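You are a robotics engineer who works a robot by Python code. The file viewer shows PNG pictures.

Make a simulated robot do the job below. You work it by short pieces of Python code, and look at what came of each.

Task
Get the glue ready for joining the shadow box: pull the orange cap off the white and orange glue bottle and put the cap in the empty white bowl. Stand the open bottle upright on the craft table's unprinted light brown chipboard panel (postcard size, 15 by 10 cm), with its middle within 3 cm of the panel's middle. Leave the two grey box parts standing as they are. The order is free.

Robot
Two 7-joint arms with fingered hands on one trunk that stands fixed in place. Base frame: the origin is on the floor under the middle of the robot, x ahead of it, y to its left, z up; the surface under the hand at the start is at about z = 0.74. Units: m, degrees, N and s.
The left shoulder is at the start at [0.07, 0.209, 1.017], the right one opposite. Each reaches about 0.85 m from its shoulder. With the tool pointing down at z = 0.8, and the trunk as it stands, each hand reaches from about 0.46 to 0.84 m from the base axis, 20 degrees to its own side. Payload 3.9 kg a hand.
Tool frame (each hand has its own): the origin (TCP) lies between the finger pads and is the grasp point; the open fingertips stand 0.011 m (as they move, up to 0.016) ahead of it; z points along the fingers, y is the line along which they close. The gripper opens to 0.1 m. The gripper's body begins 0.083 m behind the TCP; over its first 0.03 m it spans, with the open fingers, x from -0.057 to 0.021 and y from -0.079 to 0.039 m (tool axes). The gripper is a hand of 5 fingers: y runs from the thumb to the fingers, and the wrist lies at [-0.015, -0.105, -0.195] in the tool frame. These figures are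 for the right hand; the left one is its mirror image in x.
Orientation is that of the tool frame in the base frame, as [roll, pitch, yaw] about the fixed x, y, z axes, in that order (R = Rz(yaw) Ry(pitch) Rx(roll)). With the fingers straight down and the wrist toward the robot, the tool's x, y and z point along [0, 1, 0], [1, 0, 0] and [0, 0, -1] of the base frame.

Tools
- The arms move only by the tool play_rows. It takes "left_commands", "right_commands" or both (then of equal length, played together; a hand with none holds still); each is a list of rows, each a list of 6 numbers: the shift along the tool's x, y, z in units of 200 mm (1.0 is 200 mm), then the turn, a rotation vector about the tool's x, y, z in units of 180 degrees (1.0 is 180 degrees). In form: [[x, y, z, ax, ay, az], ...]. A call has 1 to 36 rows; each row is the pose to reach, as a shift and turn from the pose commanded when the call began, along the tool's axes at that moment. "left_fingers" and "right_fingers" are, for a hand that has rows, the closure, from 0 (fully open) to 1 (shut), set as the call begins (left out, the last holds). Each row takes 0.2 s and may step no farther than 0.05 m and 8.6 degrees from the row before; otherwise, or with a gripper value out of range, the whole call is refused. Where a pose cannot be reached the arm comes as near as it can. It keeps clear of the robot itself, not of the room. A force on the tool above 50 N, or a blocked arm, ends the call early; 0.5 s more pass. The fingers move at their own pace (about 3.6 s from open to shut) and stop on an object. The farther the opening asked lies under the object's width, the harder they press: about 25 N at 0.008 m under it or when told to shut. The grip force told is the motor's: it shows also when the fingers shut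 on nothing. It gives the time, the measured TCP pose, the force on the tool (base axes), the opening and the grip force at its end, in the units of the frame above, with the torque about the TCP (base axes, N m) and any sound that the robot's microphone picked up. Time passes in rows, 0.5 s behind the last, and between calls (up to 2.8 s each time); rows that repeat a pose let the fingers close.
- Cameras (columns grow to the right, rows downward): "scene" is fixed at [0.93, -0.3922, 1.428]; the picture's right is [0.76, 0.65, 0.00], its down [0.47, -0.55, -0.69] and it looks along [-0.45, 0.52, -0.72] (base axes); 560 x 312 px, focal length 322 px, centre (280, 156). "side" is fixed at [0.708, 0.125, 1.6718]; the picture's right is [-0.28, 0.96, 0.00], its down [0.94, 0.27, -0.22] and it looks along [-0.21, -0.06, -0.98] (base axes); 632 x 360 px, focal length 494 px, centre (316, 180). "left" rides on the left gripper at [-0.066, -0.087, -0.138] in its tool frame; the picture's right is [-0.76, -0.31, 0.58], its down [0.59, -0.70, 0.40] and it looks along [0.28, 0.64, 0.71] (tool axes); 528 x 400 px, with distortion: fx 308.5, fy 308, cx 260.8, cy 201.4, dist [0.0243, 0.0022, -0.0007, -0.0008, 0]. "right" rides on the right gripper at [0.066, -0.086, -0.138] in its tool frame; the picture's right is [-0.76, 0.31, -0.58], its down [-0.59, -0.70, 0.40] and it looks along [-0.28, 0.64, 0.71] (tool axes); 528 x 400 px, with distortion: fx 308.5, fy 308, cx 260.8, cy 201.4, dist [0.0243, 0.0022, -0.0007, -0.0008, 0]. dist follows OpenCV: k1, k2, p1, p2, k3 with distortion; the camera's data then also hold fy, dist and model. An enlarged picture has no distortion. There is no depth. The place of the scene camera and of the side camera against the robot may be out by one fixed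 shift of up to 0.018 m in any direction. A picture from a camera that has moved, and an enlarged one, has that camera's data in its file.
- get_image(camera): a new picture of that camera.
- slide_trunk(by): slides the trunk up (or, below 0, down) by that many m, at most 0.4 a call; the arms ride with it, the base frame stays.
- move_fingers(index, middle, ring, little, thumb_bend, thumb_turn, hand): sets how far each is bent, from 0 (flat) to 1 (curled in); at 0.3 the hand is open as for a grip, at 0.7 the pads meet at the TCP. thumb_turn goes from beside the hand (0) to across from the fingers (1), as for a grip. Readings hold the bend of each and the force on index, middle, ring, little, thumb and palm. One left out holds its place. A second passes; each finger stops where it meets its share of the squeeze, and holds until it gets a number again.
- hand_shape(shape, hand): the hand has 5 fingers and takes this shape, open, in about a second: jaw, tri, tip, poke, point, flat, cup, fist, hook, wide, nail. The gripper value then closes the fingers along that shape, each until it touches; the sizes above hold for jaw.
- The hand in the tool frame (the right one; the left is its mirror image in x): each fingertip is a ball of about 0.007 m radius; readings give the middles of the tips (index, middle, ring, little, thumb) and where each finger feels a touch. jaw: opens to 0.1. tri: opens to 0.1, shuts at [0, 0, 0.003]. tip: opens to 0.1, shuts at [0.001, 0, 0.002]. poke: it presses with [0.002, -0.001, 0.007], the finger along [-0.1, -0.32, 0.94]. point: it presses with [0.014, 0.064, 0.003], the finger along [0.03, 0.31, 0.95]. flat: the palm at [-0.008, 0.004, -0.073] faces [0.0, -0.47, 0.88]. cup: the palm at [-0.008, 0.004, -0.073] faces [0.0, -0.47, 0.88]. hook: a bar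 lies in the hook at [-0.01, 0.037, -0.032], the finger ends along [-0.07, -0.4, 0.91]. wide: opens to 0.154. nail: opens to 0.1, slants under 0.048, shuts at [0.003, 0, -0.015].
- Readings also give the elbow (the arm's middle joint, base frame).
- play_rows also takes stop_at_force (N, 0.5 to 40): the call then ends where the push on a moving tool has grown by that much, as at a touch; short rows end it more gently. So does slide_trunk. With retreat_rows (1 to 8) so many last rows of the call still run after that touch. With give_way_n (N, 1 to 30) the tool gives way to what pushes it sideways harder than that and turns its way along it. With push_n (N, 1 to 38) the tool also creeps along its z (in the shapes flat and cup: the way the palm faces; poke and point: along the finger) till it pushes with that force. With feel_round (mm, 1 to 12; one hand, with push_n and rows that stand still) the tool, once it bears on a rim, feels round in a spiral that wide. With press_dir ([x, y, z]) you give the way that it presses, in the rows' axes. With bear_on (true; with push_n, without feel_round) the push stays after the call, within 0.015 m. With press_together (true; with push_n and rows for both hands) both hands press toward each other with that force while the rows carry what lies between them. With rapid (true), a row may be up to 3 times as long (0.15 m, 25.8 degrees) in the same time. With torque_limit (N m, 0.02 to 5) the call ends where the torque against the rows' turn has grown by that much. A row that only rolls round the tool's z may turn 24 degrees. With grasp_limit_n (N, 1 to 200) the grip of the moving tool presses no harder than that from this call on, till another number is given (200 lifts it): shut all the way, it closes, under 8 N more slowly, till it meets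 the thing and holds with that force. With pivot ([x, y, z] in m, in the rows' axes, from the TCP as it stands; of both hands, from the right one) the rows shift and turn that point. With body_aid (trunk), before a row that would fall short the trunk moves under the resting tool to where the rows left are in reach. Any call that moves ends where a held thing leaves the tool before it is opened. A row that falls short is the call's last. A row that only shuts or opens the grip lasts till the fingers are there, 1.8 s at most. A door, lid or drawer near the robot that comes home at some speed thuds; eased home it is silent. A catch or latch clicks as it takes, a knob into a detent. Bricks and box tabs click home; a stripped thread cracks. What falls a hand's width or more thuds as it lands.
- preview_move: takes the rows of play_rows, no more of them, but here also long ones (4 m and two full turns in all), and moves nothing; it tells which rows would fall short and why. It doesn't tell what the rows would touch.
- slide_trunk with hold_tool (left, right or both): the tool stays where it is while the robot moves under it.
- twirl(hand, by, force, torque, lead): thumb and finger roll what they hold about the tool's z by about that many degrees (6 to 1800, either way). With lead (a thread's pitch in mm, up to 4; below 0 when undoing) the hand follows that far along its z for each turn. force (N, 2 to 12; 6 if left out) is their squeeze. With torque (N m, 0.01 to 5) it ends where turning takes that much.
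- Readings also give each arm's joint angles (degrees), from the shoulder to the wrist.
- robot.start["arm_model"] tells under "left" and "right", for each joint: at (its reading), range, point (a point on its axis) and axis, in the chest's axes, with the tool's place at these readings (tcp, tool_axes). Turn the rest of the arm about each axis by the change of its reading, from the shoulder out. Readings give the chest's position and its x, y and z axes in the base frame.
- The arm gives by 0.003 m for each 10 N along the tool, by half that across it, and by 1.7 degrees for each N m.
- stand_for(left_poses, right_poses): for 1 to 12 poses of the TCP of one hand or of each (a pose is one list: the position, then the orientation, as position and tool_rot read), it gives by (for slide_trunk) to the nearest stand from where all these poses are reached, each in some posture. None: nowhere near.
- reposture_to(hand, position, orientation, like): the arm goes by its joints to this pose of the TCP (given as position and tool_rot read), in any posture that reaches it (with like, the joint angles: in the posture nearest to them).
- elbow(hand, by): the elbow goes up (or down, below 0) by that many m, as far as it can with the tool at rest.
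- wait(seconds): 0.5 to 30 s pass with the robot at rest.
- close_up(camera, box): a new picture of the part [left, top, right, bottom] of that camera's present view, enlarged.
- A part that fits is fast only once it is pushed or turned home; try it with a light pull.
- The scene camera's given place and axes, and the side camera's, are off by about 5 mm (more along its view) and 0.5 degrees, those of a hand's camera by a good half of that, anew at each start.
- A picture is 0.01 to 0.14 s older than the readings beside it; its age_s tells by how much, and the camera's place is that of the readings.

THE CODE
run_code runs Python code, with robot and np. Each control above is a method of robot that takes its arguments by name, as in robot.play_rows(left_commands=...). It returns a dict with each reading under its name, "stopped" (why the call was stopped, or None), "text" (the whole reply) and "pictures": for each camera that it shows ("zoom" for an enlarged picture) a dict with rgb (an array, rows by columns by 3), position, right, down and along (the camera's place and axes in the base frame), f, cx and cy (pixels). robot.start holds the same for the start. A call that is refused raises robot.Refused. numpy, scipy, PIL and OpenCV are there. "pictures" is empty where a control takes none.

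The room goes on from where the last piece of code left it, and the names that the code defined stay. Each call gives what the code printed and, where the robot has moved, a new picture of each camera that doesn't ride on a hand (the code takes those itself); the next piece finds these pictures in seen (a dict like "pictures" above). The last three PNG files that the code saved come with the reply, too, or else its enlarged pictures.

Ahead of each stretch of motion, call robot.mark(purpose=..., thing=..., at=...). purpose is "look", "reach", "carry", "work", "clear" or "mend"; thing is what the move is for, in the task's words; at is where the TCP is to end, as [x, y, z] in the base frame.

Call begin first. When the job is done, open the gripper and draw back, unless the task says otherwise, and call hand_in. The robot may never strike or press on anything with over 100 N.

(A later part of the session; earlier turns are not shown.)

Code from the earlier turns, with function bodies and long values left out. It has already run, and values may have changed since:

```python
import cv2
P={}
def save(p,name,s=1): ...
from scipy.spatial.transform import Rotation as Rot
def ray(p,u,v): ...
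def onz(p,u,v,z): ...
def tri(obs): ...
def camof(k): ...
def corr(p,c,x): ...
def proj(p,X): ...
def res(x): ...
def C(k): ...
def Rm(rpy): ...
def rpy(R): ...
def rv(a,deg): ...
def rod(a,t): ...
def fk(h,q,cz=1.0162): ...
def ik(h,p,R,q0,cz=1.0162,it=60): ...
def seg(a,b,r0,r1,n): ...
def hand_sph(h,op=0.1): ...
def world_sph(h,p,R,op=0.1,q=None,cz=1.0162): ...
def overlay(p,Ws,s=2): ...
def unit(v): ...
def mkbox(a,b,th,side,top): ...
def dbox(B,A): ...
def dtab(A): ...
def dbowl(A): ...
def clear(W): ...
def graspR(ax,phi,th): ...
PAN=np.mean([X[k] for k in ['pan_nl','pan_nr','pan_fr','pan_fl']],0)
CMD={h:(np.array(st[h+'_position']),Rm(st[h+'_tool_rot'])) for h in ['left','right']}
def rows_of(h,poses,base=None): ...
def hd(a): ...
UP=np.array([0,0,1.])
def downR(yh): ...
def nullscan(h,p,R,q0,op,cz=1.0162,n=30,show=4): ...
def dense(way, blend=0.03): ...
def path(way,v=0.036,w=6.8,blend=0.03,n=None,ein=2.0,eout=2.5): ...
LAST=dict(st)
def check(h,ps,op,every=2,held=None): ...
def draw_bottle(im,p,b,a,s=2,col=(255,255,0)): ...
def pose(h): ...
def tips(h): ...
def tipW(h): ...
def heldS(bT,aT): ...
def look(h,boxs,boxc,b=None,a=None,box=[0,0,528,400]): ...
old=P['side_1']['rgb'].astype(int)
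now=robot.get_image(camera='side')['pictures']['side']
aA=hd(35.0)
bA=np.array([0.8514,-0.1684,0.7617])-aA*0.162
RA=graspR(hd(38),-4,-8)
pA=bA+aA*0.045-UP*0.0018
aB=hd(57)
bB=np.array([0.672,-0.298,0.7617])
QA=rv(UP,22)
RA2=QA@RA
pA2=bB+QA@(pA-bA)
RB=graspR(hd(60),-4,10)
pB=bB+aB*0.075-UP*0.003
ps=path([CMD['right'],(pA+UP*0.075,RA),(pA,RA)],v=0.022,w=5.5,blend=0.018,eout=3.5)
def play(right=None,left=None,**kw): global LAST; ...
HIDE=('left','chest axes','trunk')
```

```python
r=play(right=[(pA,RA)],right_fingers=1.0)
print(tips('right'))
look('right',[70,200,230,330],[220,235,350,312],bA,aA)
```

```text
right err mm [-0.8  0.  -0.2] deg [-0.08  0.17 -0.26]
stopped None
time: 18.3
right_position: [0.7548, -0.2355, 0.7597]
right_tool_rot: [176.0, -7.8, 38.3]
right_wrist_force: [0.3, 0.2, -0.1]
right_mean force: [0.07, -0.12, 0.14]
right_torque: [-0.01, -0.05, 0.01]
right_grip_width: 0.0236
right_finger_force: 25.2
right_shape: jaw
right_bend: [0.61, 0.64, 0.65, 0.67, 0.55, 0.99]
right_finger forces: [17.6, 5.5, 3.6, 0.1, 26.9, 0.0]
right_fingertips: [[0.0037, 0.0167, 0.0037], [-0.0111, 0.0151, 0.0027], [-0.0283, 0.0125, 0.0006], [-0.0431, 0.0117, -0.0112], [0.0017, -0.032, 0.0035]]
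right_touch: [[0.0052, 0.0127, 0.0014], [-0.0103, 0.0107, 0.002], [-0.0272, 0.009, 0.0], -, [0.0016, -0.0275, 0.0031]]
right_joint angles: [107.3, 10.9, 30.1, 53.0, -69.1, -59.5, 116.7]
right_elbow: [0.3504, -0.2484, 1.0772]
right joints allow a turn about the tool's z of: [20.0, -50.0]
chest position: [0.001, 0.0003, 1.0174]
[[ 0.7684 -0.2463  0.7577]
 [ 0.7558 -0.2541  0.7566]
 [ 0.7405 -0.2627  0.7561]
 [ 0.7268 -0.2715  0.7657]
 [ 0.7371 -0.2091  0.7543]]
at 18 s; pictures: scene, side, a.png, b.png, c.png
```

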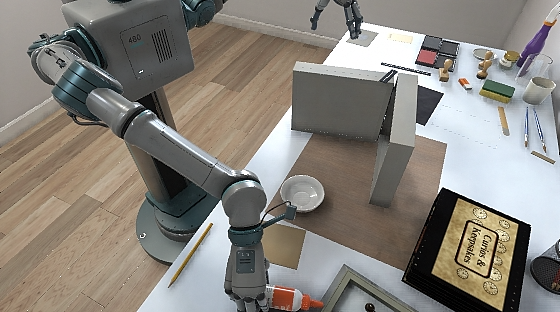

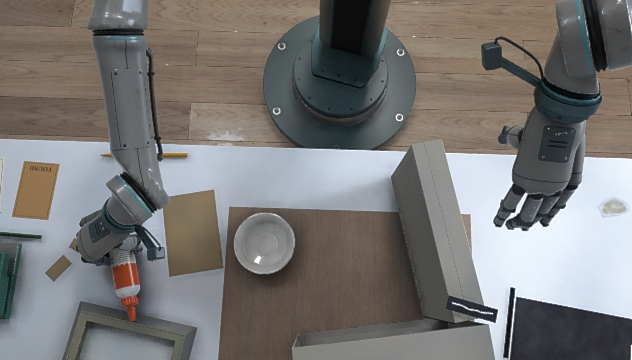

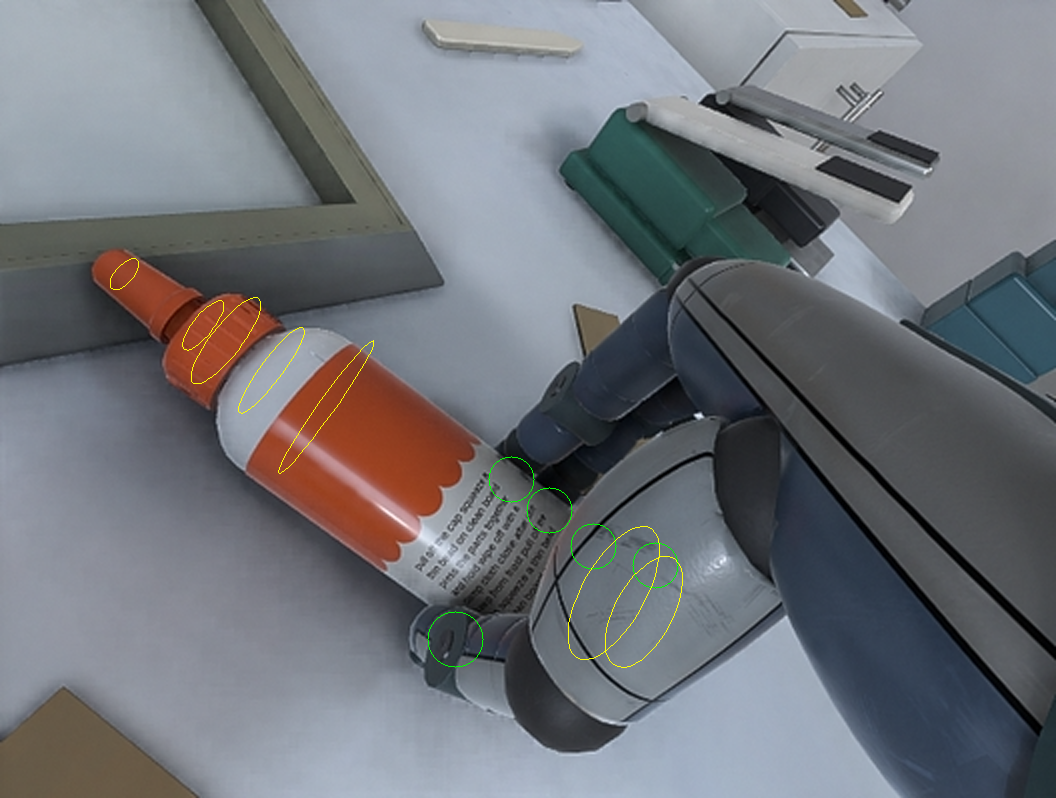

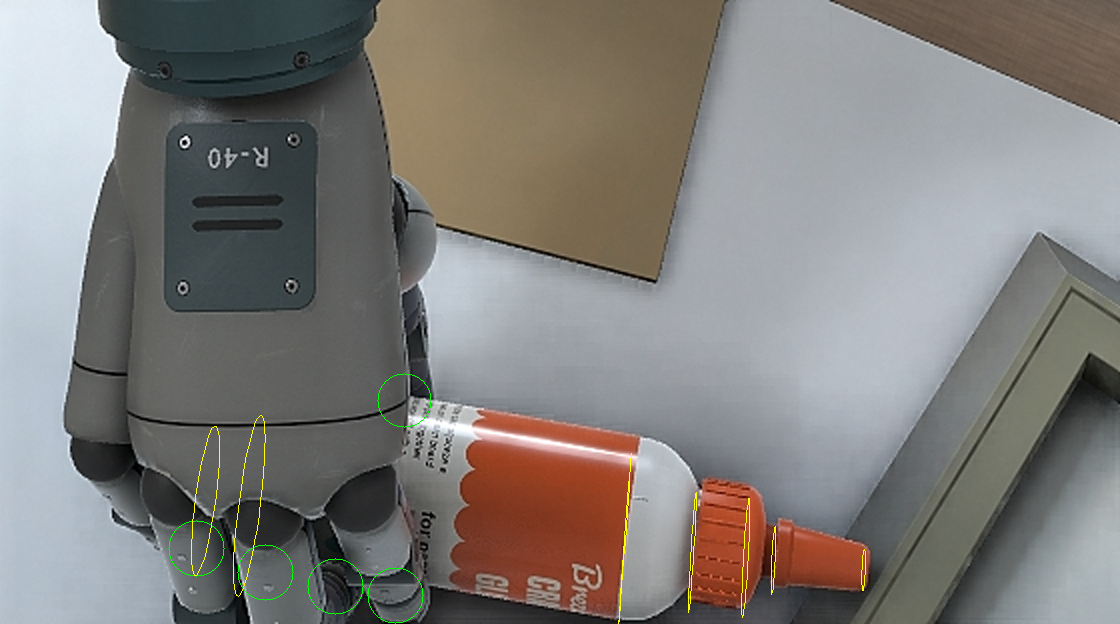

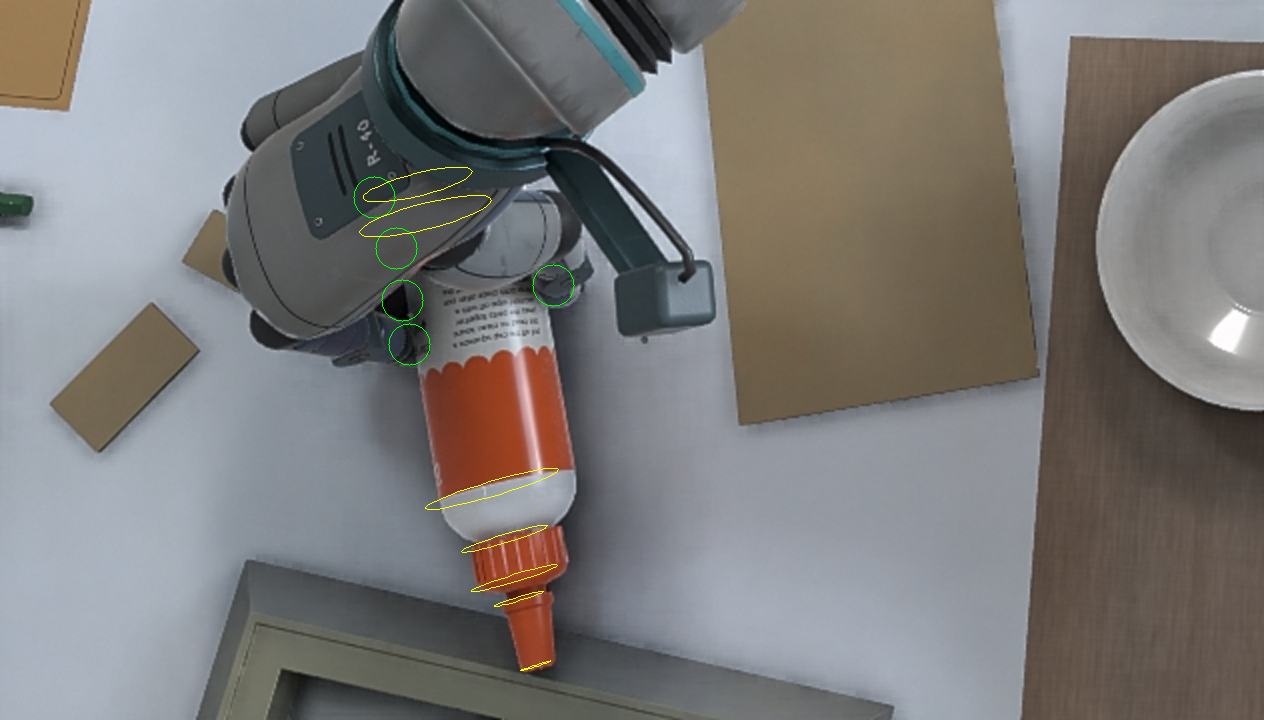

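```python
T=tips('right');mid=(T[4]+T[0])/2
tipn=onz(C('side_1'),537/2,665/2,0.7617);aA=unit(np.r_[(tipn-mid)[:2],0]);bA=tipn-aA*0.162;print(bA,np.degrees(np.arctan2(aA[1],aA[0])))
pp,RR=pose('right');bT=RR.T@(bA-pp);aT=RR.T@aA
QA=rv(UP,22);aB=QA@aA;bB=np.array([0.662,-0.295,0.7617])
RA2=QA@RA;pA2=bB+QA@(pA-bA)
ps=path([CMD['right'],(pA-aA*0.025+UP*0.003,rv(UP,5)@RA),(pA2,RA2)],v=0.012,w=4,blend=0.015)
check('right',ps,0.03,every=3,held=heldS(bT,aT))
robot.mark(purpose='mend',thing='glue bottle',at=[float(v) for v in pA2])
r=play(right=ps)
pp,RR=pose('right')
look('right',[50,170,230,310],[180,230,330,312],pp+RR@bT,RR@aT)
```

```text
[ 0.7123 -0.2523  0.7617] 31.271056129673077
0 [ 0.753 -0.237  0.76 ] [108.  12.  30.  55. -70. -58. 117.] 0.0 {'A': (327, 'fore'), 'B': (229, 'cam'), 'T': (-1, 'held'), 'bowl': (145, 'fore')}
3 [ 0.727 -0.251  0.762] [116.  18.  27.  70. -79. -50. 116.] 0.0 {'A': (348, 'fore'), 'B': (262, 'cam'), 'T': (1, 'held'), 'bowl': (154, 'cam')}
6 [ 0.702 -0.261  0.76 ] [121.  25.  24.  80. -90. -40. 111.] 0.0 {'A': (378, 'fore'), 'B': (281, 'held'), 'T': (0, 'held'), 'bowl': (153, 'held')}
8 [ 0.696 -0.263  0.76 ] [122.  27.  24.  83. -93. -38. 109.] 0.0 {'A': (384, 'cam'), 'B': (282, 'held'), 'T': (-1, 'held'), 'bowl': (147, 'held')}
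every row is in reach
right fingertips at the last pose, as now bent (base frame): [[0.713, -0.268, 0.758], [0.703, -0.28, 0.757], [0.693, -0.293, 0.756], [0.683, -0.307, 0.766], [0.669, -0.245, 0.755]]
right err mm [ 0.3  2.  -0.1] deg [-0.14  0.12 -0.16]
stopped None
time: 20.5
right_position: [0.6961, -0.2612, 0.7598]
right_tool_rot: [176.0, -7.8, 60.4]
right_wrist_force: [0.1, 0.3, 0.1]
right_torque: [-0.01, 0.02, -0.02]
right_grip_width: 0.0222
right_finger_force: 24.8
right_shape: jaw
right_bend: [0.62, 0.64, 0.64, 0.67, 0.55, 1.0]
right_finger forces: [14.7, 5.9, 4.3, 0.6, 26.3, 0.0]
right_fingertips: [[0.0054, 0.0168, 0.0042], [-0.0111, 0.0151, 0.0027], [-0.0283, 0.0141, 0.0011], [-0.0431, 0.0117, -0.0112], [0.0001, -0.032, 0.0034]]
right_touch: [[0.0067, 0.0122, 0.0023], [-0.0111, 0.0115, 0.0025], [-0.0271, 0.0092, -0.0003], [-0.0402, 0.007, -0.0106], [-0.0003, -0.0284, 0.0026]]
right_joint angles: [121.8, 26.3, 23.9, 82.6, -92.9, -38.0, 109.7]
right_elbow: [0.3083, -0.3253, 1.1305]
right joints allow a turn about the tool's z of: [80.0, -30.0]
chest position: [-0.0015, -0.0001, 1.0173]
at 20 s; pictures: scene, side, a.png, b.png, c.png
```

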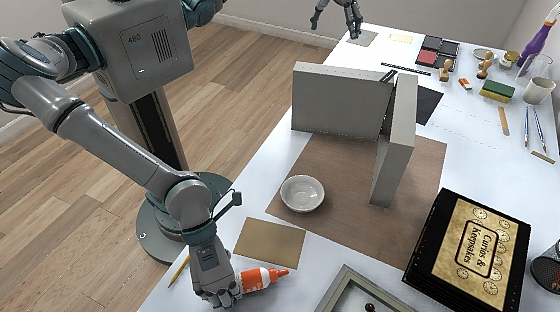

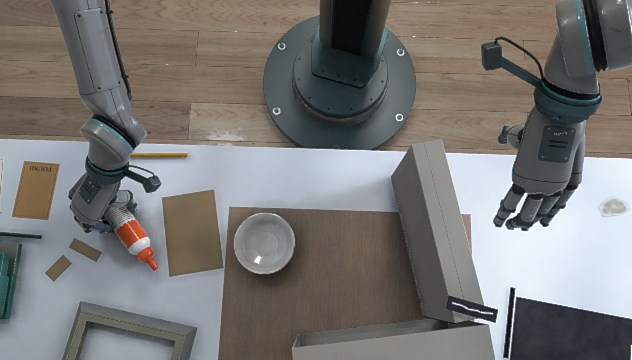

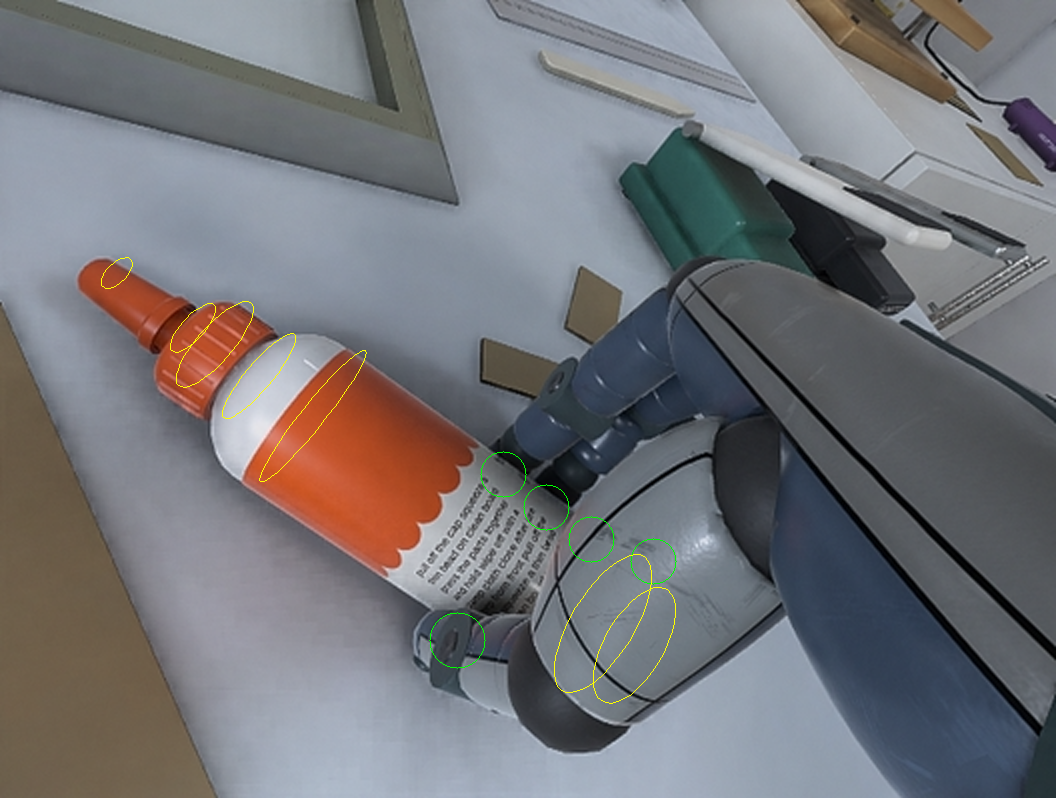

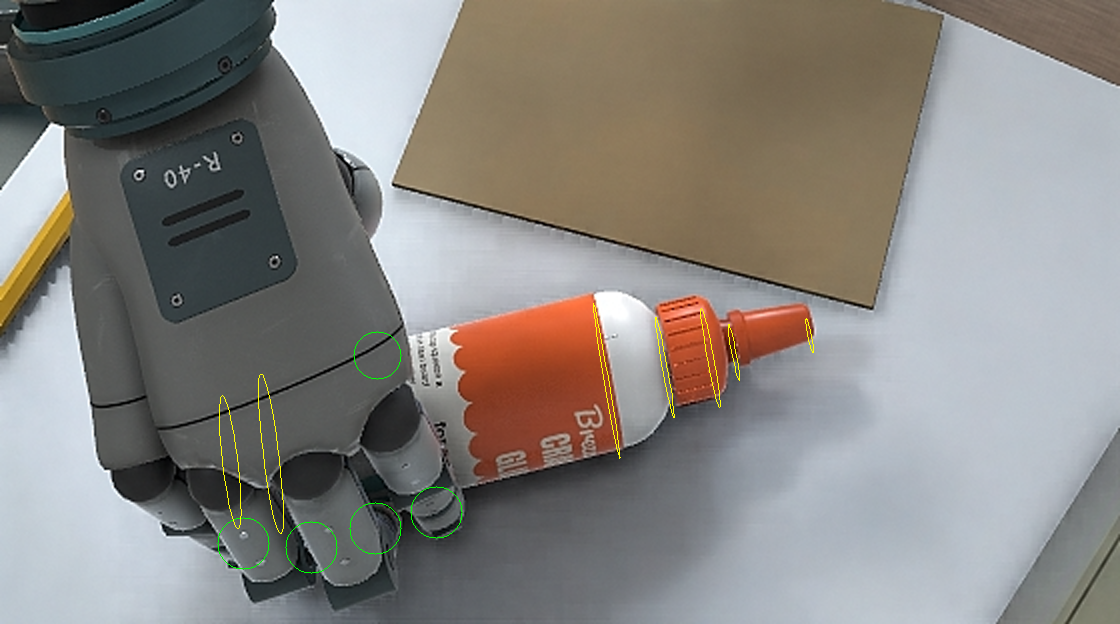

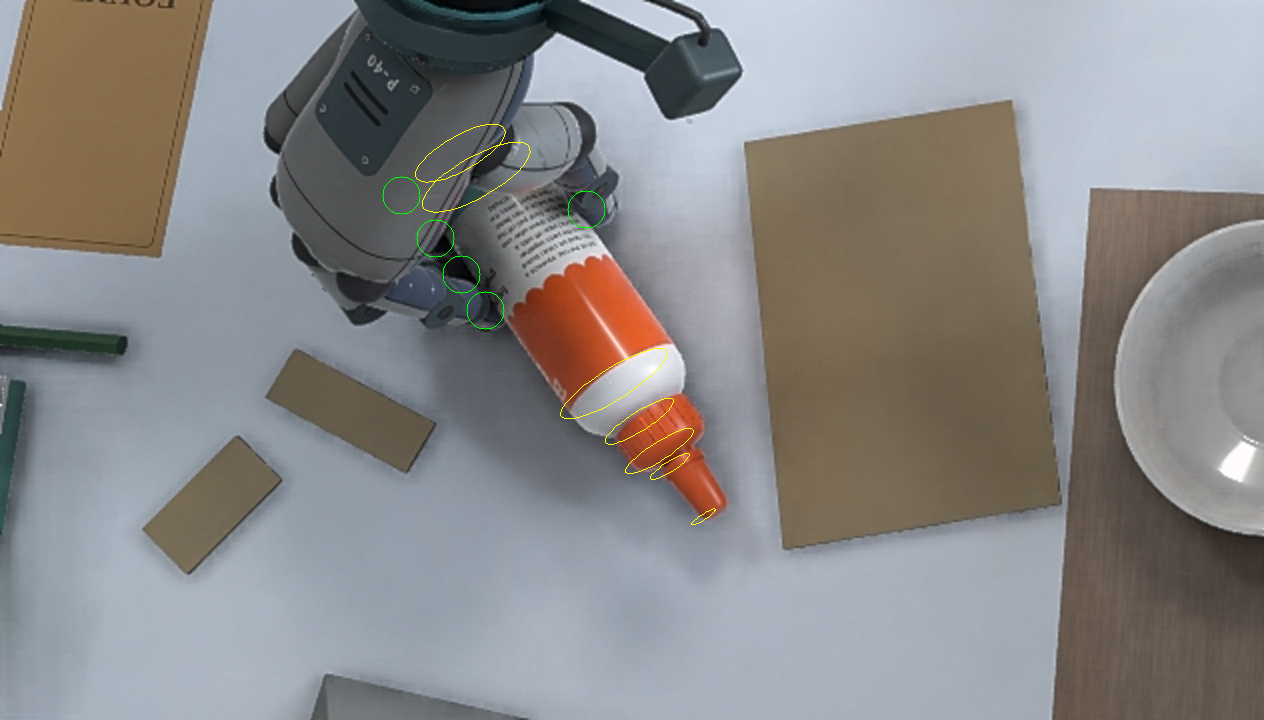

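```python
T=tips('right');mid=(T[4]+T[0])/2
tipn=onz(C('side_1'),716/2,511/2,0.7617);aB=unit(np.r_[(tipn-mid)[:2],0]);bB=tipn-aB*0.162;hB=np.degrees(np.arctan2(aB[1],aB[0]));print(bB,hB)
latB=np.array([aB[1],-aB[0],0])
RB=graspR(hd(hB+3),-2,9);pB=bB+aB*0.077+latB*0.005-UP*0.0035
robot.mark(purpose='reach',thing='glue bottle',at=[float(v) for v in pB])
ps=[CMD['right']]*5+path([CMD['right'],(pB,RB)],v=0.01,w=4.5)
check('right',ps,0.06,every=30)
r=play(right=ps,right_fingers=0.36)
print(tips('right'))
look('right',[50,170,230,310],[180,230,330,312],bB,aB)
```

```text
[ 0.665  -0.2933  0.7617] 55.678010085865886
0 [ 0.696 -0.263  0.76 ] [122.  27.  24.  83. -93. -38. 109.] 0.0 {'A': (384, 'cam'), 'B': (311, 'cam'), 'T': (0, 'thumb'), 'bowl': (168, 'cam')}
11 [ 0.713 -0.233  0.758] [113.  13.  29.  64. -70. -60.  96.] 0.0 {'A': (312, 'fore'), 'B': (228, 'cam'), 'T': (0, 'thumb'), 'bowl': (112, 'cam')}
every row is in reach
right fingertips at the last pose, as now bent (base frame): [[0.73, -0.237, 0.754], [0.719, -0.25, 0.758], [0.71, -0.263, 0.762], [0.701, -0.273, 0.776], [0.685, -0.216, 0.754]]
right err mm [-0.5  0.9  0.2] deg [-0.2   0.27 -0.18]
stopped None
time: 24.0
right_position: [0.712, -0.2317, 0.7584]
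right_tool_rot: [178.1, 9.3, 58.2]
right_wrist_force: [0.3, -0.2, 0.2]
right_torque: [-0.01, 0.0, -0.02]
right_grip_width: 0.0638
right_finger_force: 0.1
right_shape: jaw
right_bend: [0.44, 0.44, 0.44, 0.44, 0.44, 0.99]
right_finger forces: [0.0, 0.0, 0.0, 0.0, 0.1, 0.0]
right_fingertips: [[0.0064, 0.0387, 0.0043], [-0.0106, 0.0394, 0.0037], [-0.027, 0.0397, 0.0011], [-0.0427, 0.0394, -0.0151], [0.0, -0.0395, 0.0026]]
right_joint angles: [113.2, 12.6, 28.4, 64.4, -69.9, -59.4, 96.4]
right_elbow: [0.3408, -0.2589, 1.1068]
right joints allow a turn about the tool's z of: [40.0, -90.0]
chest position: [-0.0016, -0.0001, 1.0173]
[[ 0.7481 -0.2472  0.7544]
 [ 0.7399 -0.2617  0.7578]
 [ 0.7317 -0.2752  0.763 ]
 [ 0.7242 -0.2857  0.7815]
 [ 0.6782 -0.2115  0.7545]]
at 24 s; pictures: scene, side, a.png, b.png, c.png
```

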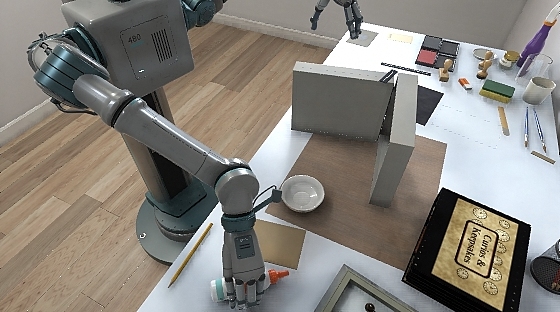

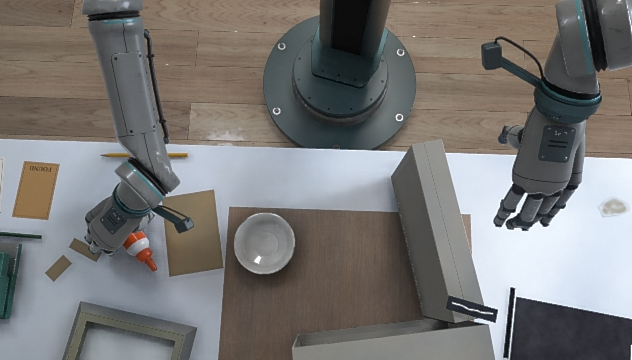

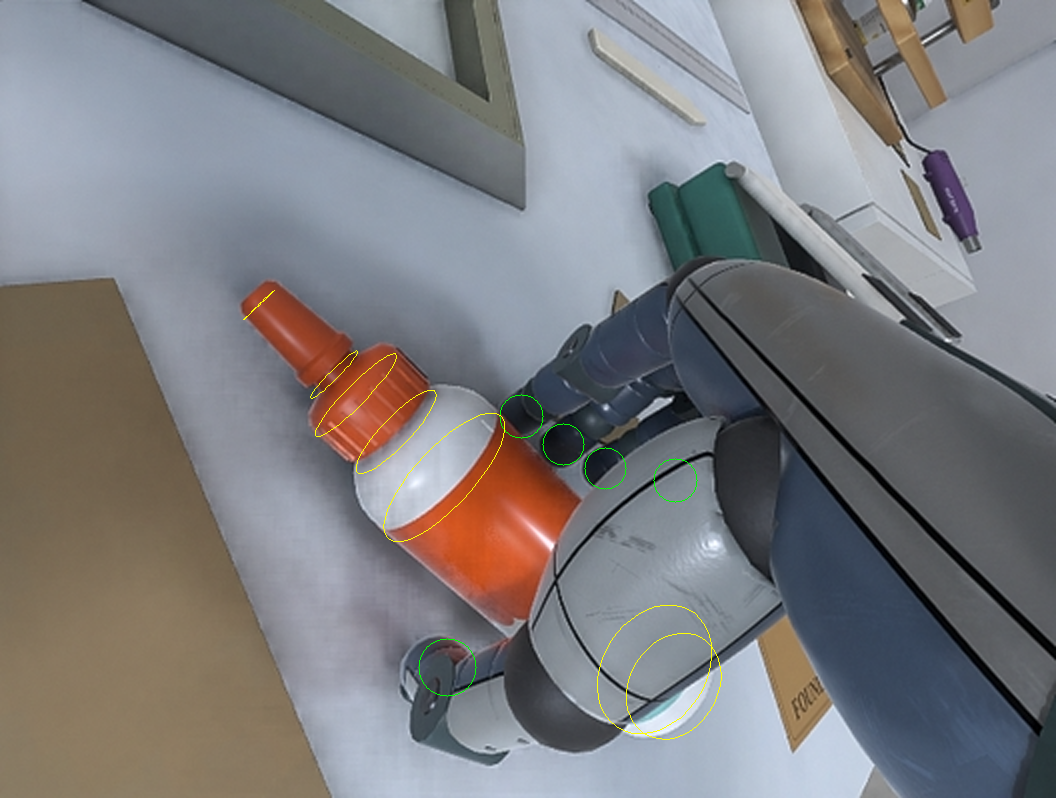

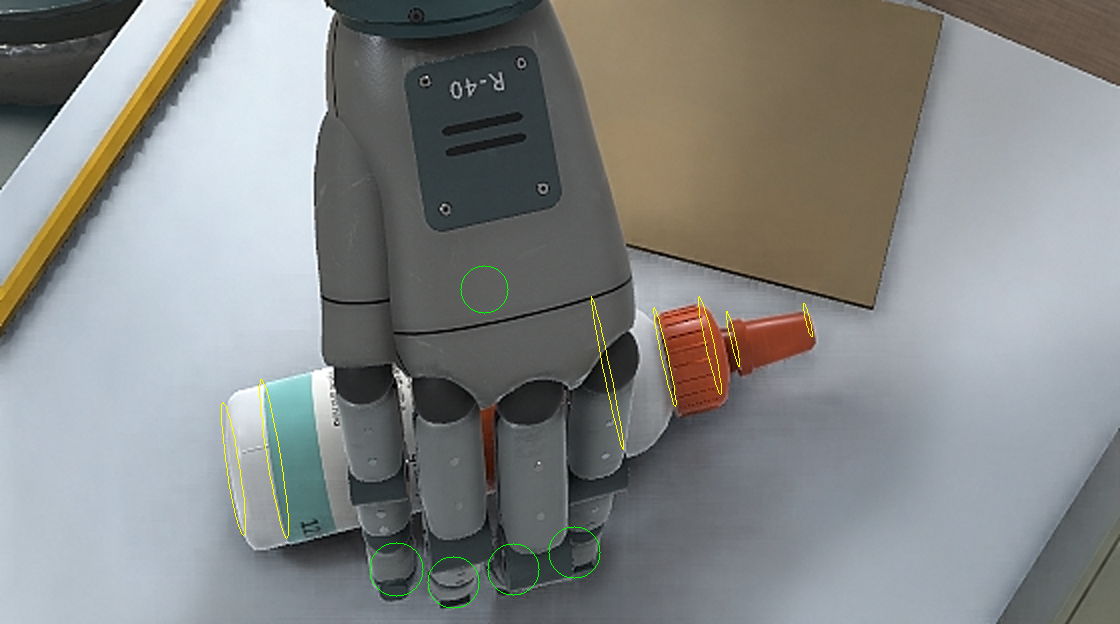

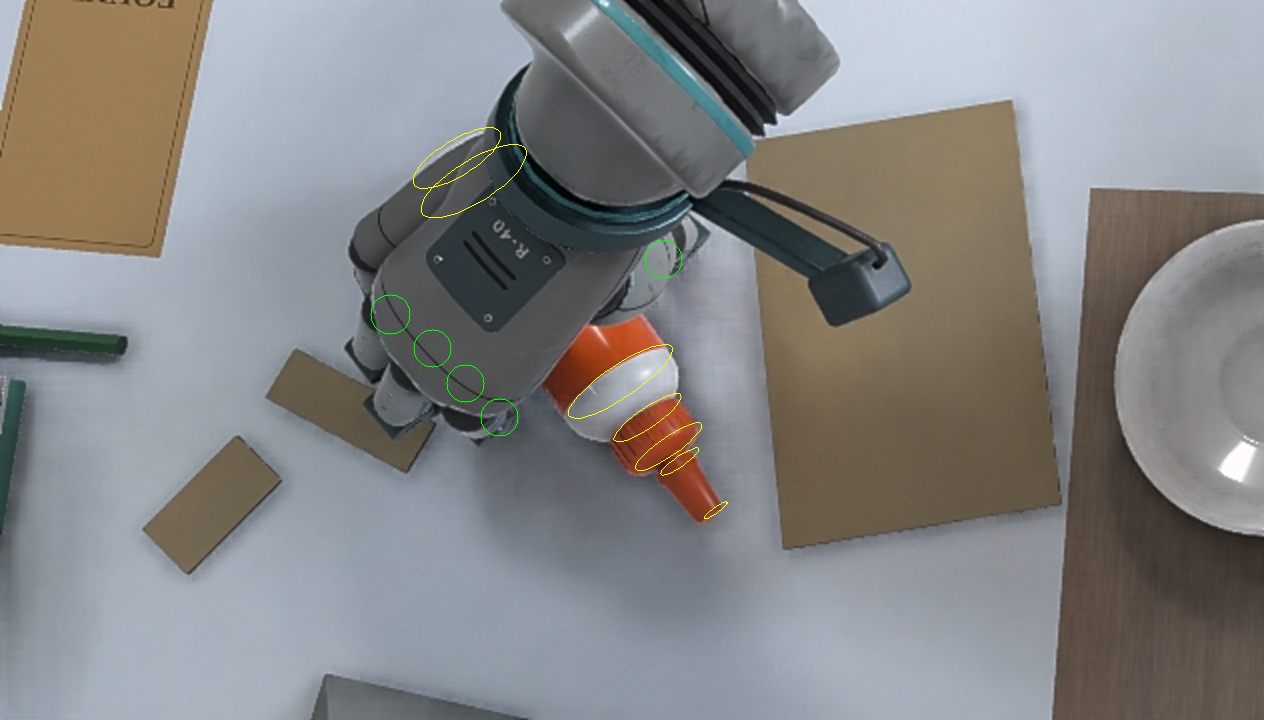

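```python
r=play(right=[(pB,RB)],right_fingers=1.0)
print(tips('right'))
look('right',[50,170,230,310],[180,230,330,312],bB,aB)
```

```text
right err mm [-0.7  0.5 -0.1] deg [-0.13 -0.01 -0.15]
stopped None
time: 26.1
right_position: [0.7118, -0.2321, 0.7581]
right_tool_rot: [177.9, 9.1, 58.2]
right_wrist_force: [1.1, 0.3, -1.2]
right_mean force: [-0.05, -0.03, 0.04]
right_torque: [0.02, -0.02, 0.03]
right_grip_width: 0.0293
right_finger_force: 24.8
right_shape: jaw
right_bend: [0.59, 0.6, 0.61, 0.41, 0.55, 1.0]
right_finger forces: [14.2, 6.7, 3.6, 0.0, 24.3, 0.0]
right_fingertips: [[0.0073, 0.0202, 0.004], [-0.0111, 0.0196, 0.0028], [-0.0276, 0.019, 0.0008], [-0.0437, 0.0438, -0.0159], [0.0015, -0.0284, 0.0031]]
right_touch: [[0.0077, 0.0173, -0.0001], [-0.0107, 0.0153, 0.0024], [-0.0263, 0.0138, 0.0], -, [0.001, -0.0233, 0.0021]]
right_joint angles: [113.2, 12.5, 28.3, 64.5, -70.0, -59.3, 96.5]
right_elbow: [0.3408, -0.2589, 1.1068]
right joints allow a turn about the tool's z of: [40.0, -90.0]
chest position: [-0.0014, -0.0001, 1.0173]
[[ 0.7326 -0.2371  0.7537]
 [ 0.7226 -0.2521  0.7578]
 [ 0.7136 -0.2653  0.7624]
 [ 0.7272 -0.2892  0.7823]
 [ 0.6882 -0.2165  0.7538]]
at 26 s; pictures: scene, side, a.png, b.png, c.png
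```

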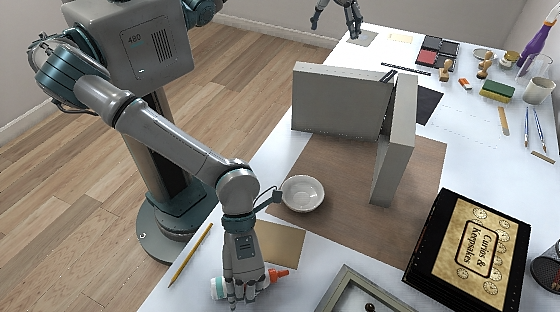

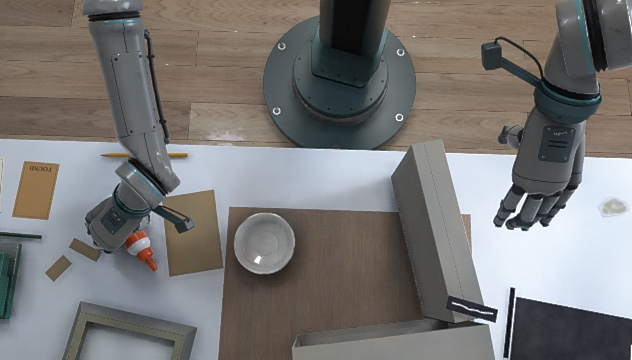

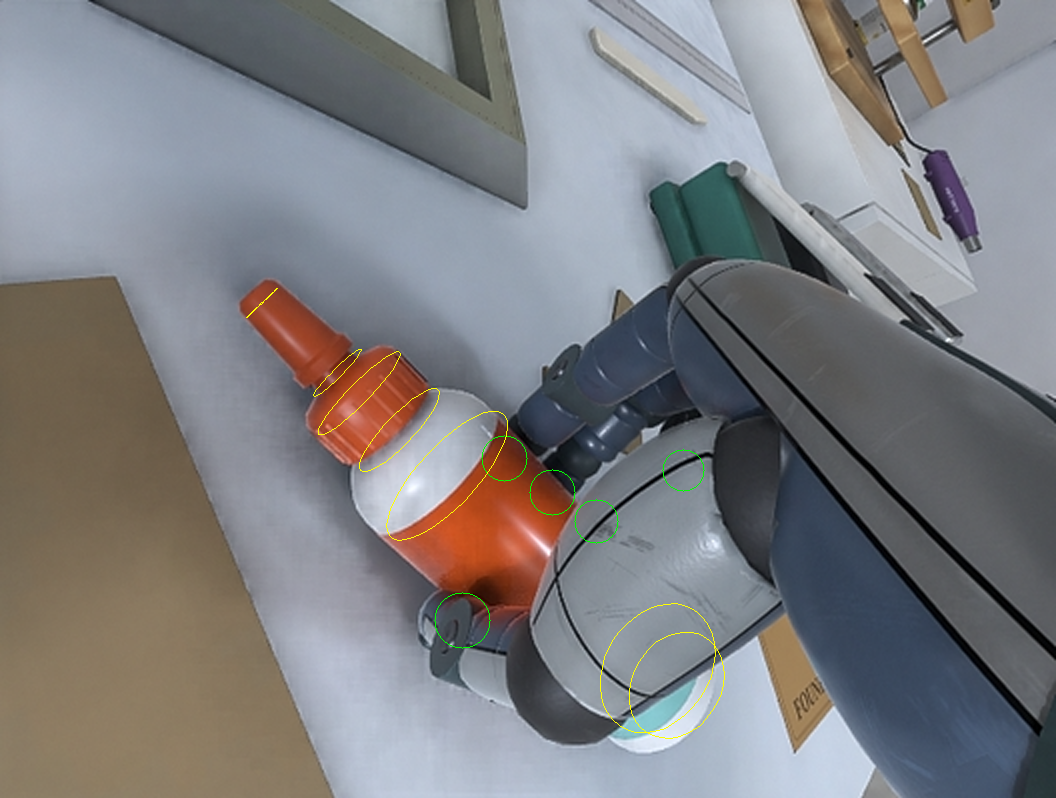

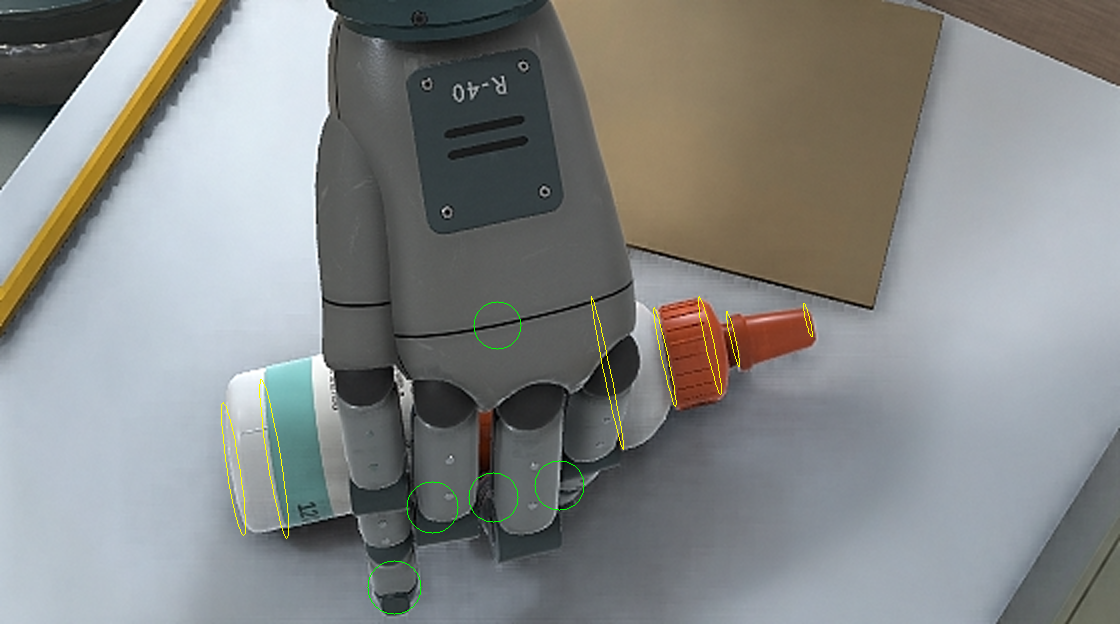

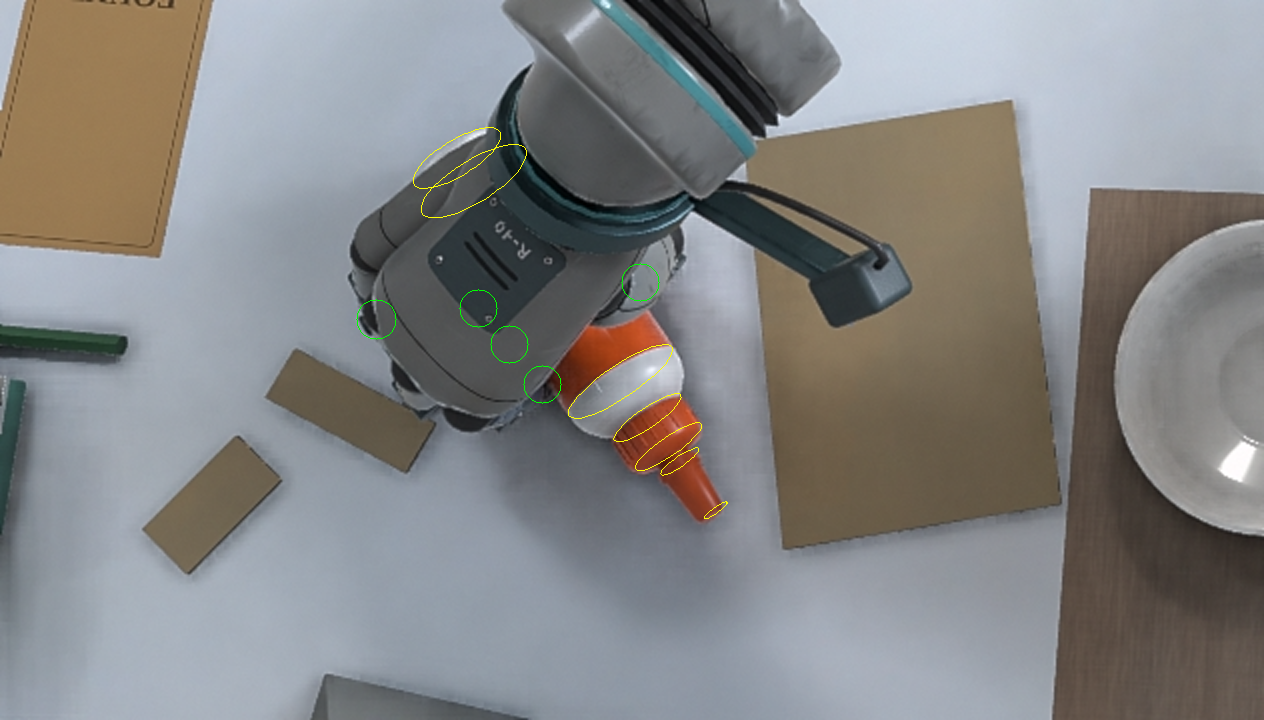

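```python
tipn,e_=tri([(C('side_1'),712/2,515/2),(C('scene_1'),813/2,326/2),(C('R_1'),254/2,293/2)]);print(tipn,e_)
tipn=onz(C('side_1'),712/2,515/2,0.7617);t2=onz(C('scene_1'),813/2,326/2,0.7617);bs=onz(C('scene_1'),234/2,453/2,0.7617);print(tipn,t2,bs,np.linalg.norm(t2-bs))
aB=unit(t2-bs);bB=(tipn+t2)/2-aB*0.162;hB=np.degrees(np.arctan2(aB[1],aB[0]));print(bB,hB)
pp,RR=pose('right');bT=RR.T@(bB-pp);aT=RR.T@aB;print(bT,aT)
REF=P['R_1']
psi=94
Q=rv(UP,psi-hB)@rv(np.cross(aB,UP),90);R4=Q@RR;p4=PAN-R4@bT
def ease(n,ein=3,eout=3):
    t=np.linspace(0,n,1001);sp=np.minimum(1,np.minimum((t+1e-6)/ein,(n-t+1e-6)/eout));S=np.r_[0,np.cumsum((sp[1:]+sp[:-1])/2)];return np.interp(np.arange(1,n+1),t,S/S[-1])
N=24;w_=Rot.from_matrix(R4@RB.T).as_rotvec();b_s=pB+RB@bT
psR=[]
for u in ease(N):
    R=Rot.from_rotvec(w_*u).as_matrix()@RB;a=R@aT
    b=b_s+(PAN-b_s)*u;b[2]=b_s[2]-0.0205+0.0205*np.sqrt(max(0,1-a[2]**2))+0.014*(1-np.exp(-u/0.06))
    psR.append((b-R@bT,R))
RL=downR(-10);hov=np.array([PAN[0]-0.012,PAN[1]+0.03,0.975])
psL=path([CMD['left'],(np.array([0.585,0.11,1.035]),downR(0)),(hov,RL)],n=N,blend=0.05,ein=3,eout=4)
check('right',psR,0.035,every=3,held=heldS(bT,aT));check('left',psL,0.07,every=3)
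def mutual(Wa,Wb):
    best=(9,)
    for ka,A in Wa.items():
        for kb,B in Wb.items():
            d=(np.linalg.norm(A[:,None,:3]-B[None,:,:3],axis=2)-A[:,None,3]-B[None,:,3]).min()
            if d<best[0]:best=(round(d,3),ka,kb)
    return best
qa=LAST['right_joint angles'];qb=LAST['left_joint angles']
for (pa,Ra),(pb,Rb) in list(zip(psR+[(p4,R4)],psL+[(PAN+UP*0.152,RL)]))[::2]:
    qa,_=ik('right',pa,Ra,qa);qb,_=ik('left',pb,Rb,qb);print(mutual(world_sph('right',pa,Ra,0.04,qa),world_sph('left',pb,Rb,0.1,qb)),end=' ')
```

```text
[ 0.7583 -0.1598  0.7607] [0.0009, 0.0002, 0.0011]
[ 0.758  -0.1604  0.7617] [ 0.7585 -0.1603  0.7617] [ 0.6621 -0.2905  0.7617] 0.16194473864810863
[ 0.6619 -0.2906  0.7617] 53.48886553879159
[-0.0756 -0.0119  0.008 ] [ 0.9841  0.0879 -0.1545]
0 [ 0.712 -0.231  0.761] [114.  13.  29.  65. -70. -59.  96.] 0.0 {'A': (313, 'fore'), 'B': (229, 'cam'), 'T': (1, 'held'), 'bowl': (115, 'cam')}
3 [ 0.71  -0.21   0.783] [118.  19.  31.  72. -72. -50.  93.] 0.0 {'A': (326, 'fore'), 'B': (245, 'cam'), 'T': (13, 'held'), 'bowl': (122, 'held')}
6 [ 0.705 -0.187  0.8  ] [121.  28.  35.  78. -74. -39.  89.] 0.0 {'A': (349, 'fore'), 'B': (239, 'held'), 'T': (16, 'held'), 'bowl': (112, 'held')}
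9 [ 0.7   -0.168  0.813] [119.  36.  40.  82. -73. -29.  79.] 0.0 {'A': (366, 'cam'), 'B': (231, 'held'), 'T': (16, 'held'), 'bowl': (108, 'held')}
12 [ 0.695 -0.153  0.823] [111.  46.  51.  84. -65. -22.  61.] 0.0 {'A': (382, 'held'), 'B': (231, 'held'), 'T': (15, 'held'), 'bowl': (103, 'thumb')}
15 [ 0.689 -0.14   0.83 ] [ 92.  53.  74.  82. -48. -22.  35.] 0.0 {'A': (377, 'held'), 'B': (238, 'held'), 'T': (13, 'held'), 'bowl': (95, 'thumb')}
18 [ 0.684 -0.131  0.833] [ 70.  53.  99.  78. -27. -28.  10.] 0.0 {'A': (371, 'thumb'), 'B': (247, 'held'), 'T': (9, 'held'), 'bowl': (86, 'held')}
21 [ 0.68  -0.123  0.833] [ 56.  47. 116.  70. -11. -39.  -5.] 0.0 {'A': (363, 'thumb'), 'B': (242, 'fing'), 'T': (5, 'held'), 'bowl': (69, 'held')}
23 [ 0.679 -0.121  0.832] [ 54.  45. 118.  68.  -8. -42.  -7.] 0.0 {'A': (362, 'thumb'), 'B': (240, 'fing'), 'T': (4, 'held'), 'bowl': (64, 'held')}
every row is in reach
right fingertips at the last pose, as now bent (base frame): [[0.698, -0.115, 0.84], [0.7, -0.119, 0.822], [0.701, -0.124, 0.806], [0.727, -0.142, 0.796], [0.651, -0.119, 0.831]]
0 [0.506 0.32  1.031] [ 162.   72.   45.  111.   62.   96. -165.] 0.0 {'A': (62, 'fing'), 'B': (150, 'fing'), 'T': (274, 'thumb'), 'bowl': (361, 'fing')}
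3 [0.524 0.271 1.032] [ 156.   64.   49.  110.   67.   91. -159.] 0.0 {'A': (58, 'thumb'), 'B': (147, 'fing'), 'T': (275, 'thumb'), 'bowl': (325, 'fing')}
6 [0.548 0.209 1.033] [ 150.   53.   54.  106.   72.   85. -153.] 0.0 {'A': (61, 'thumb'), 'B': (149, 'fing'), 'T': (277, 'thumb'), 'bowl': (285, 'fing')}
9 [0.571 0.147 1.033] [ 144.   43.   58.   99.   75.   82. -150.] 0.0 {'A': (96, 'thumb'), 'B': (151, 'fing'), 'T': (276, 'thumb'), 'bowl': (257, 'fing')}
12 [0.594 0.085 1.025] [ 138.   33.   62.   92.   77.   79. -148.] 0.0 {'A': (148, 'thumb'), 'B': (150, 'fing'), 'T': (269, 'thumb'), 'bowl': (235, 'fing')}
15 [0.617 0.025 1.01 ] [ 132.   23.   64.   83.   78.   76. -148.] 0.0 {'A': (202, 'fore'), 'B': (147, 'fing'), 'T': (254, 'thumb'), 'bowl': (218, 'fing')}
18 [ 0.64  -0.035  0.993] [ 126.   12.   66.   72.   79.   74. -149.] 0.0 {'A': (188, 'fore'), 'B': (156, 'fing'), 'T': (236, 'fing'), 'bowl': (201, 'fing')}
21 [ 0.658 -0.085  0.978] [ 121.    2.   67.   59.   81.   74. -153.] 0.0 {'A': (175, 'fore'), 'B': (183, 'fing'), 'T': (222, 'fing'), 'bowl': (191, 'thumb')}
23 [ 0.662 -0.095  0.975] [ 120.   -0.   67.   55.   81.   74. -155.] 0.0 {'A': (173, 'fore'), 'B': (190, 'fing'), 'T': (219, 'fing'), 'bowl': (191, 'thumb')}
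every row is in reach
left fingertips at the last pose, as now bent (base frame): [[0.714, -0.111, 0.975], [0.719, -0.094, 0.971], [0.723, -0.078, 0.975], [0.722, -0.062, 0.996], [0.604, -0.085, 0.972]]
(np.float64(0.297), 'upper', 'upper') (np.float64(0.297), 'upper', 'upper') (np.float64(0.297), 'upper', 'upper') (np.float64(0.297), 'upper', 'upper') (np.float64(0.284), 'cam', 'fing') (np.float64(0.26), 'cam', 'fing') (np.float64(0.238), 'cam', 'fing') (np.float64(0.22), 'cam', 'fing') (np.float64(0.2), 'thumb', 'fing') (np.float64(0.159), 'fing', 'fing') (np.float64(0.128), 'fing', 'fing') (np.float64(0.116), 'fing', 'fing') (np.float64(0.041), 'fing', 'fing')
at 26 s; pictures: scene, side
```

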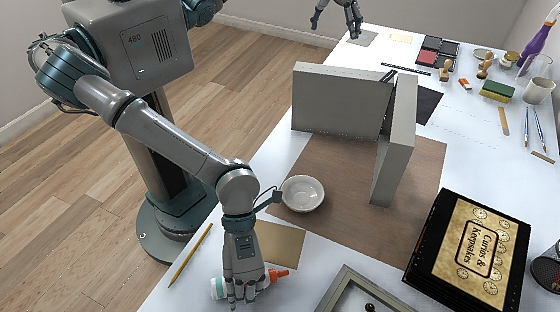

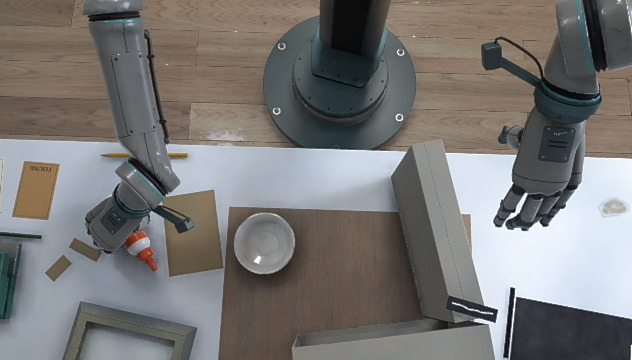

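```python
robot.mark(purpose='reach',thing='orange cap',at=[float(v) for v in PAN+UP*0.152])
r=robot.hand_shape(shape='tri',hand='left');print(r['left_fingertips'],r['left_bend'],r['right_finger forces'],r['right_fingertips'])
assert r['right_finger forces'][4]>15
robot.mark(purpose='carry',thing='glue bottle',at=[float(v) for v in p4])
HIDE=('chest axes','trunk')
r=play(right=psR,left=psL,left_fingers=0.70)
pp,RR=pose('right')
look('right',[90,170,270,290],[205,165,345,275],pp+RR@bT,RR@aT)
P['L_1']=robot.close_up(camera='left',box=[0,0,528,400])['pictures']['zoom']
save(draw_bottle(overlay(C('L_1'),[tipW('left'),tipW('right')]),C('L_1'),pp+RR@bT,RR@aT),'c.png')
```

```text
[[-0.0078, 0.0549, -0.0003], [0.0093, 0.0571, 0.0032], [0.0245, -0.0148, -0.0351], [0.0351, -0.0135, -0.0418], [-0.0002, -0.0584, 0.0032]] [0.31, 0.3, 0.9, 0.91, 0.29, 0.98] [14.4, 6.4, 3.6, 0.0, 24.4, 0.1] [[0.0073, 0.0202, 0.004], [-0.0114, 0.0204, 0.0043], [-0.0276, 0.019, 0.0008], [-0.0443, 0.046, -0.0172], [0.0015, -0.0284, 0.0031]]
right err mm [-0.6  0.2  0.7] deg [ 0.26  0.04 -0.52]
left err mm [0.1 0.8 0.9] deg [ 0.   0.  -0.1]
stopped None
time: 32.3
left_position: [0.6623, -0.0946, 0.9759]
left_tool_rot: [-180.0, 0.0, 79.9]
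left_wrist_force: [-0.3, 0.8, -0.4]
left_torque: [0.02, 0.0, 0.0]
left_grip_width: 0.0289
left_finger_force: 0.0
left_shape: tri
left_bend: [0.59, 0.58, 0.94, 0.96, 0.59, 1.0]
left_finger forces: [0.0, 0.0, 0.0, 0.0, 0.0, 0.1]
left_fingertips: [[-0.0082, 0.0221, 0.004], [0.0094, 0.0214, 0.0041], [0.0237, -0.0172, -0.0414], [0.0331, -0.0162, -0.0478], [0.0, -0.0231, 0.0033]]
left_joint angles: [119.2, 0.2, 68.7, 55.8, 79.0, 74.7, -154.7]
left_elbow: [0.3273, 0.182, 1.1498]
right_position: [0.6786, -0.1212, 0.8326]
right_tool_rot: [149.8, -80.0, 121.2]
right_wrist_force: [0.4, 0.1, -1.5]
right_torque: [-0.01, 0.0, 0.0]
right_grip_width: 0.0272
right_finger_force: 24.7
right_shape: jaw
right_bend: [0.6, 0.6, 0.6, 0.6, 0.55, 1.0]
right_finger forces: [13.2, 6.1, 4.2, 0.1, 23.4, 0.0]
right_fingertips: [[0.0053, 0.0205, 0.0043], [-0.0114, 0.0204, 0.0043], [-0.0276, 0.0191, 0.0003], [-0.0435, 0.0221, -0.0109], [-0.0013, -0.0278, 0.0028]]
right_touch: [[0.0051, 0.0153, -0.0007], [-0.0113, 0.0153, 0.0022], [-0.0269, 0.0156, 0.0003], -, [-0.0012, -0.024, 0.0022]]
right_joint angles: [54.1, 46.0, 117.2, 68.8, -6.2, -41.1, -8.3]
right_elbow: [0.254, -0.3975, 0.899]
left joints allow a turn about the tool's z of: [10.0, -30.0]
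right joints allow a turn about the tool's z of: [100.0, -40.0]
chest position: [0.0008, -0.0001, 1.0178]
at 32 s; pictures: scene, side, a.png, b.png, c.png
```

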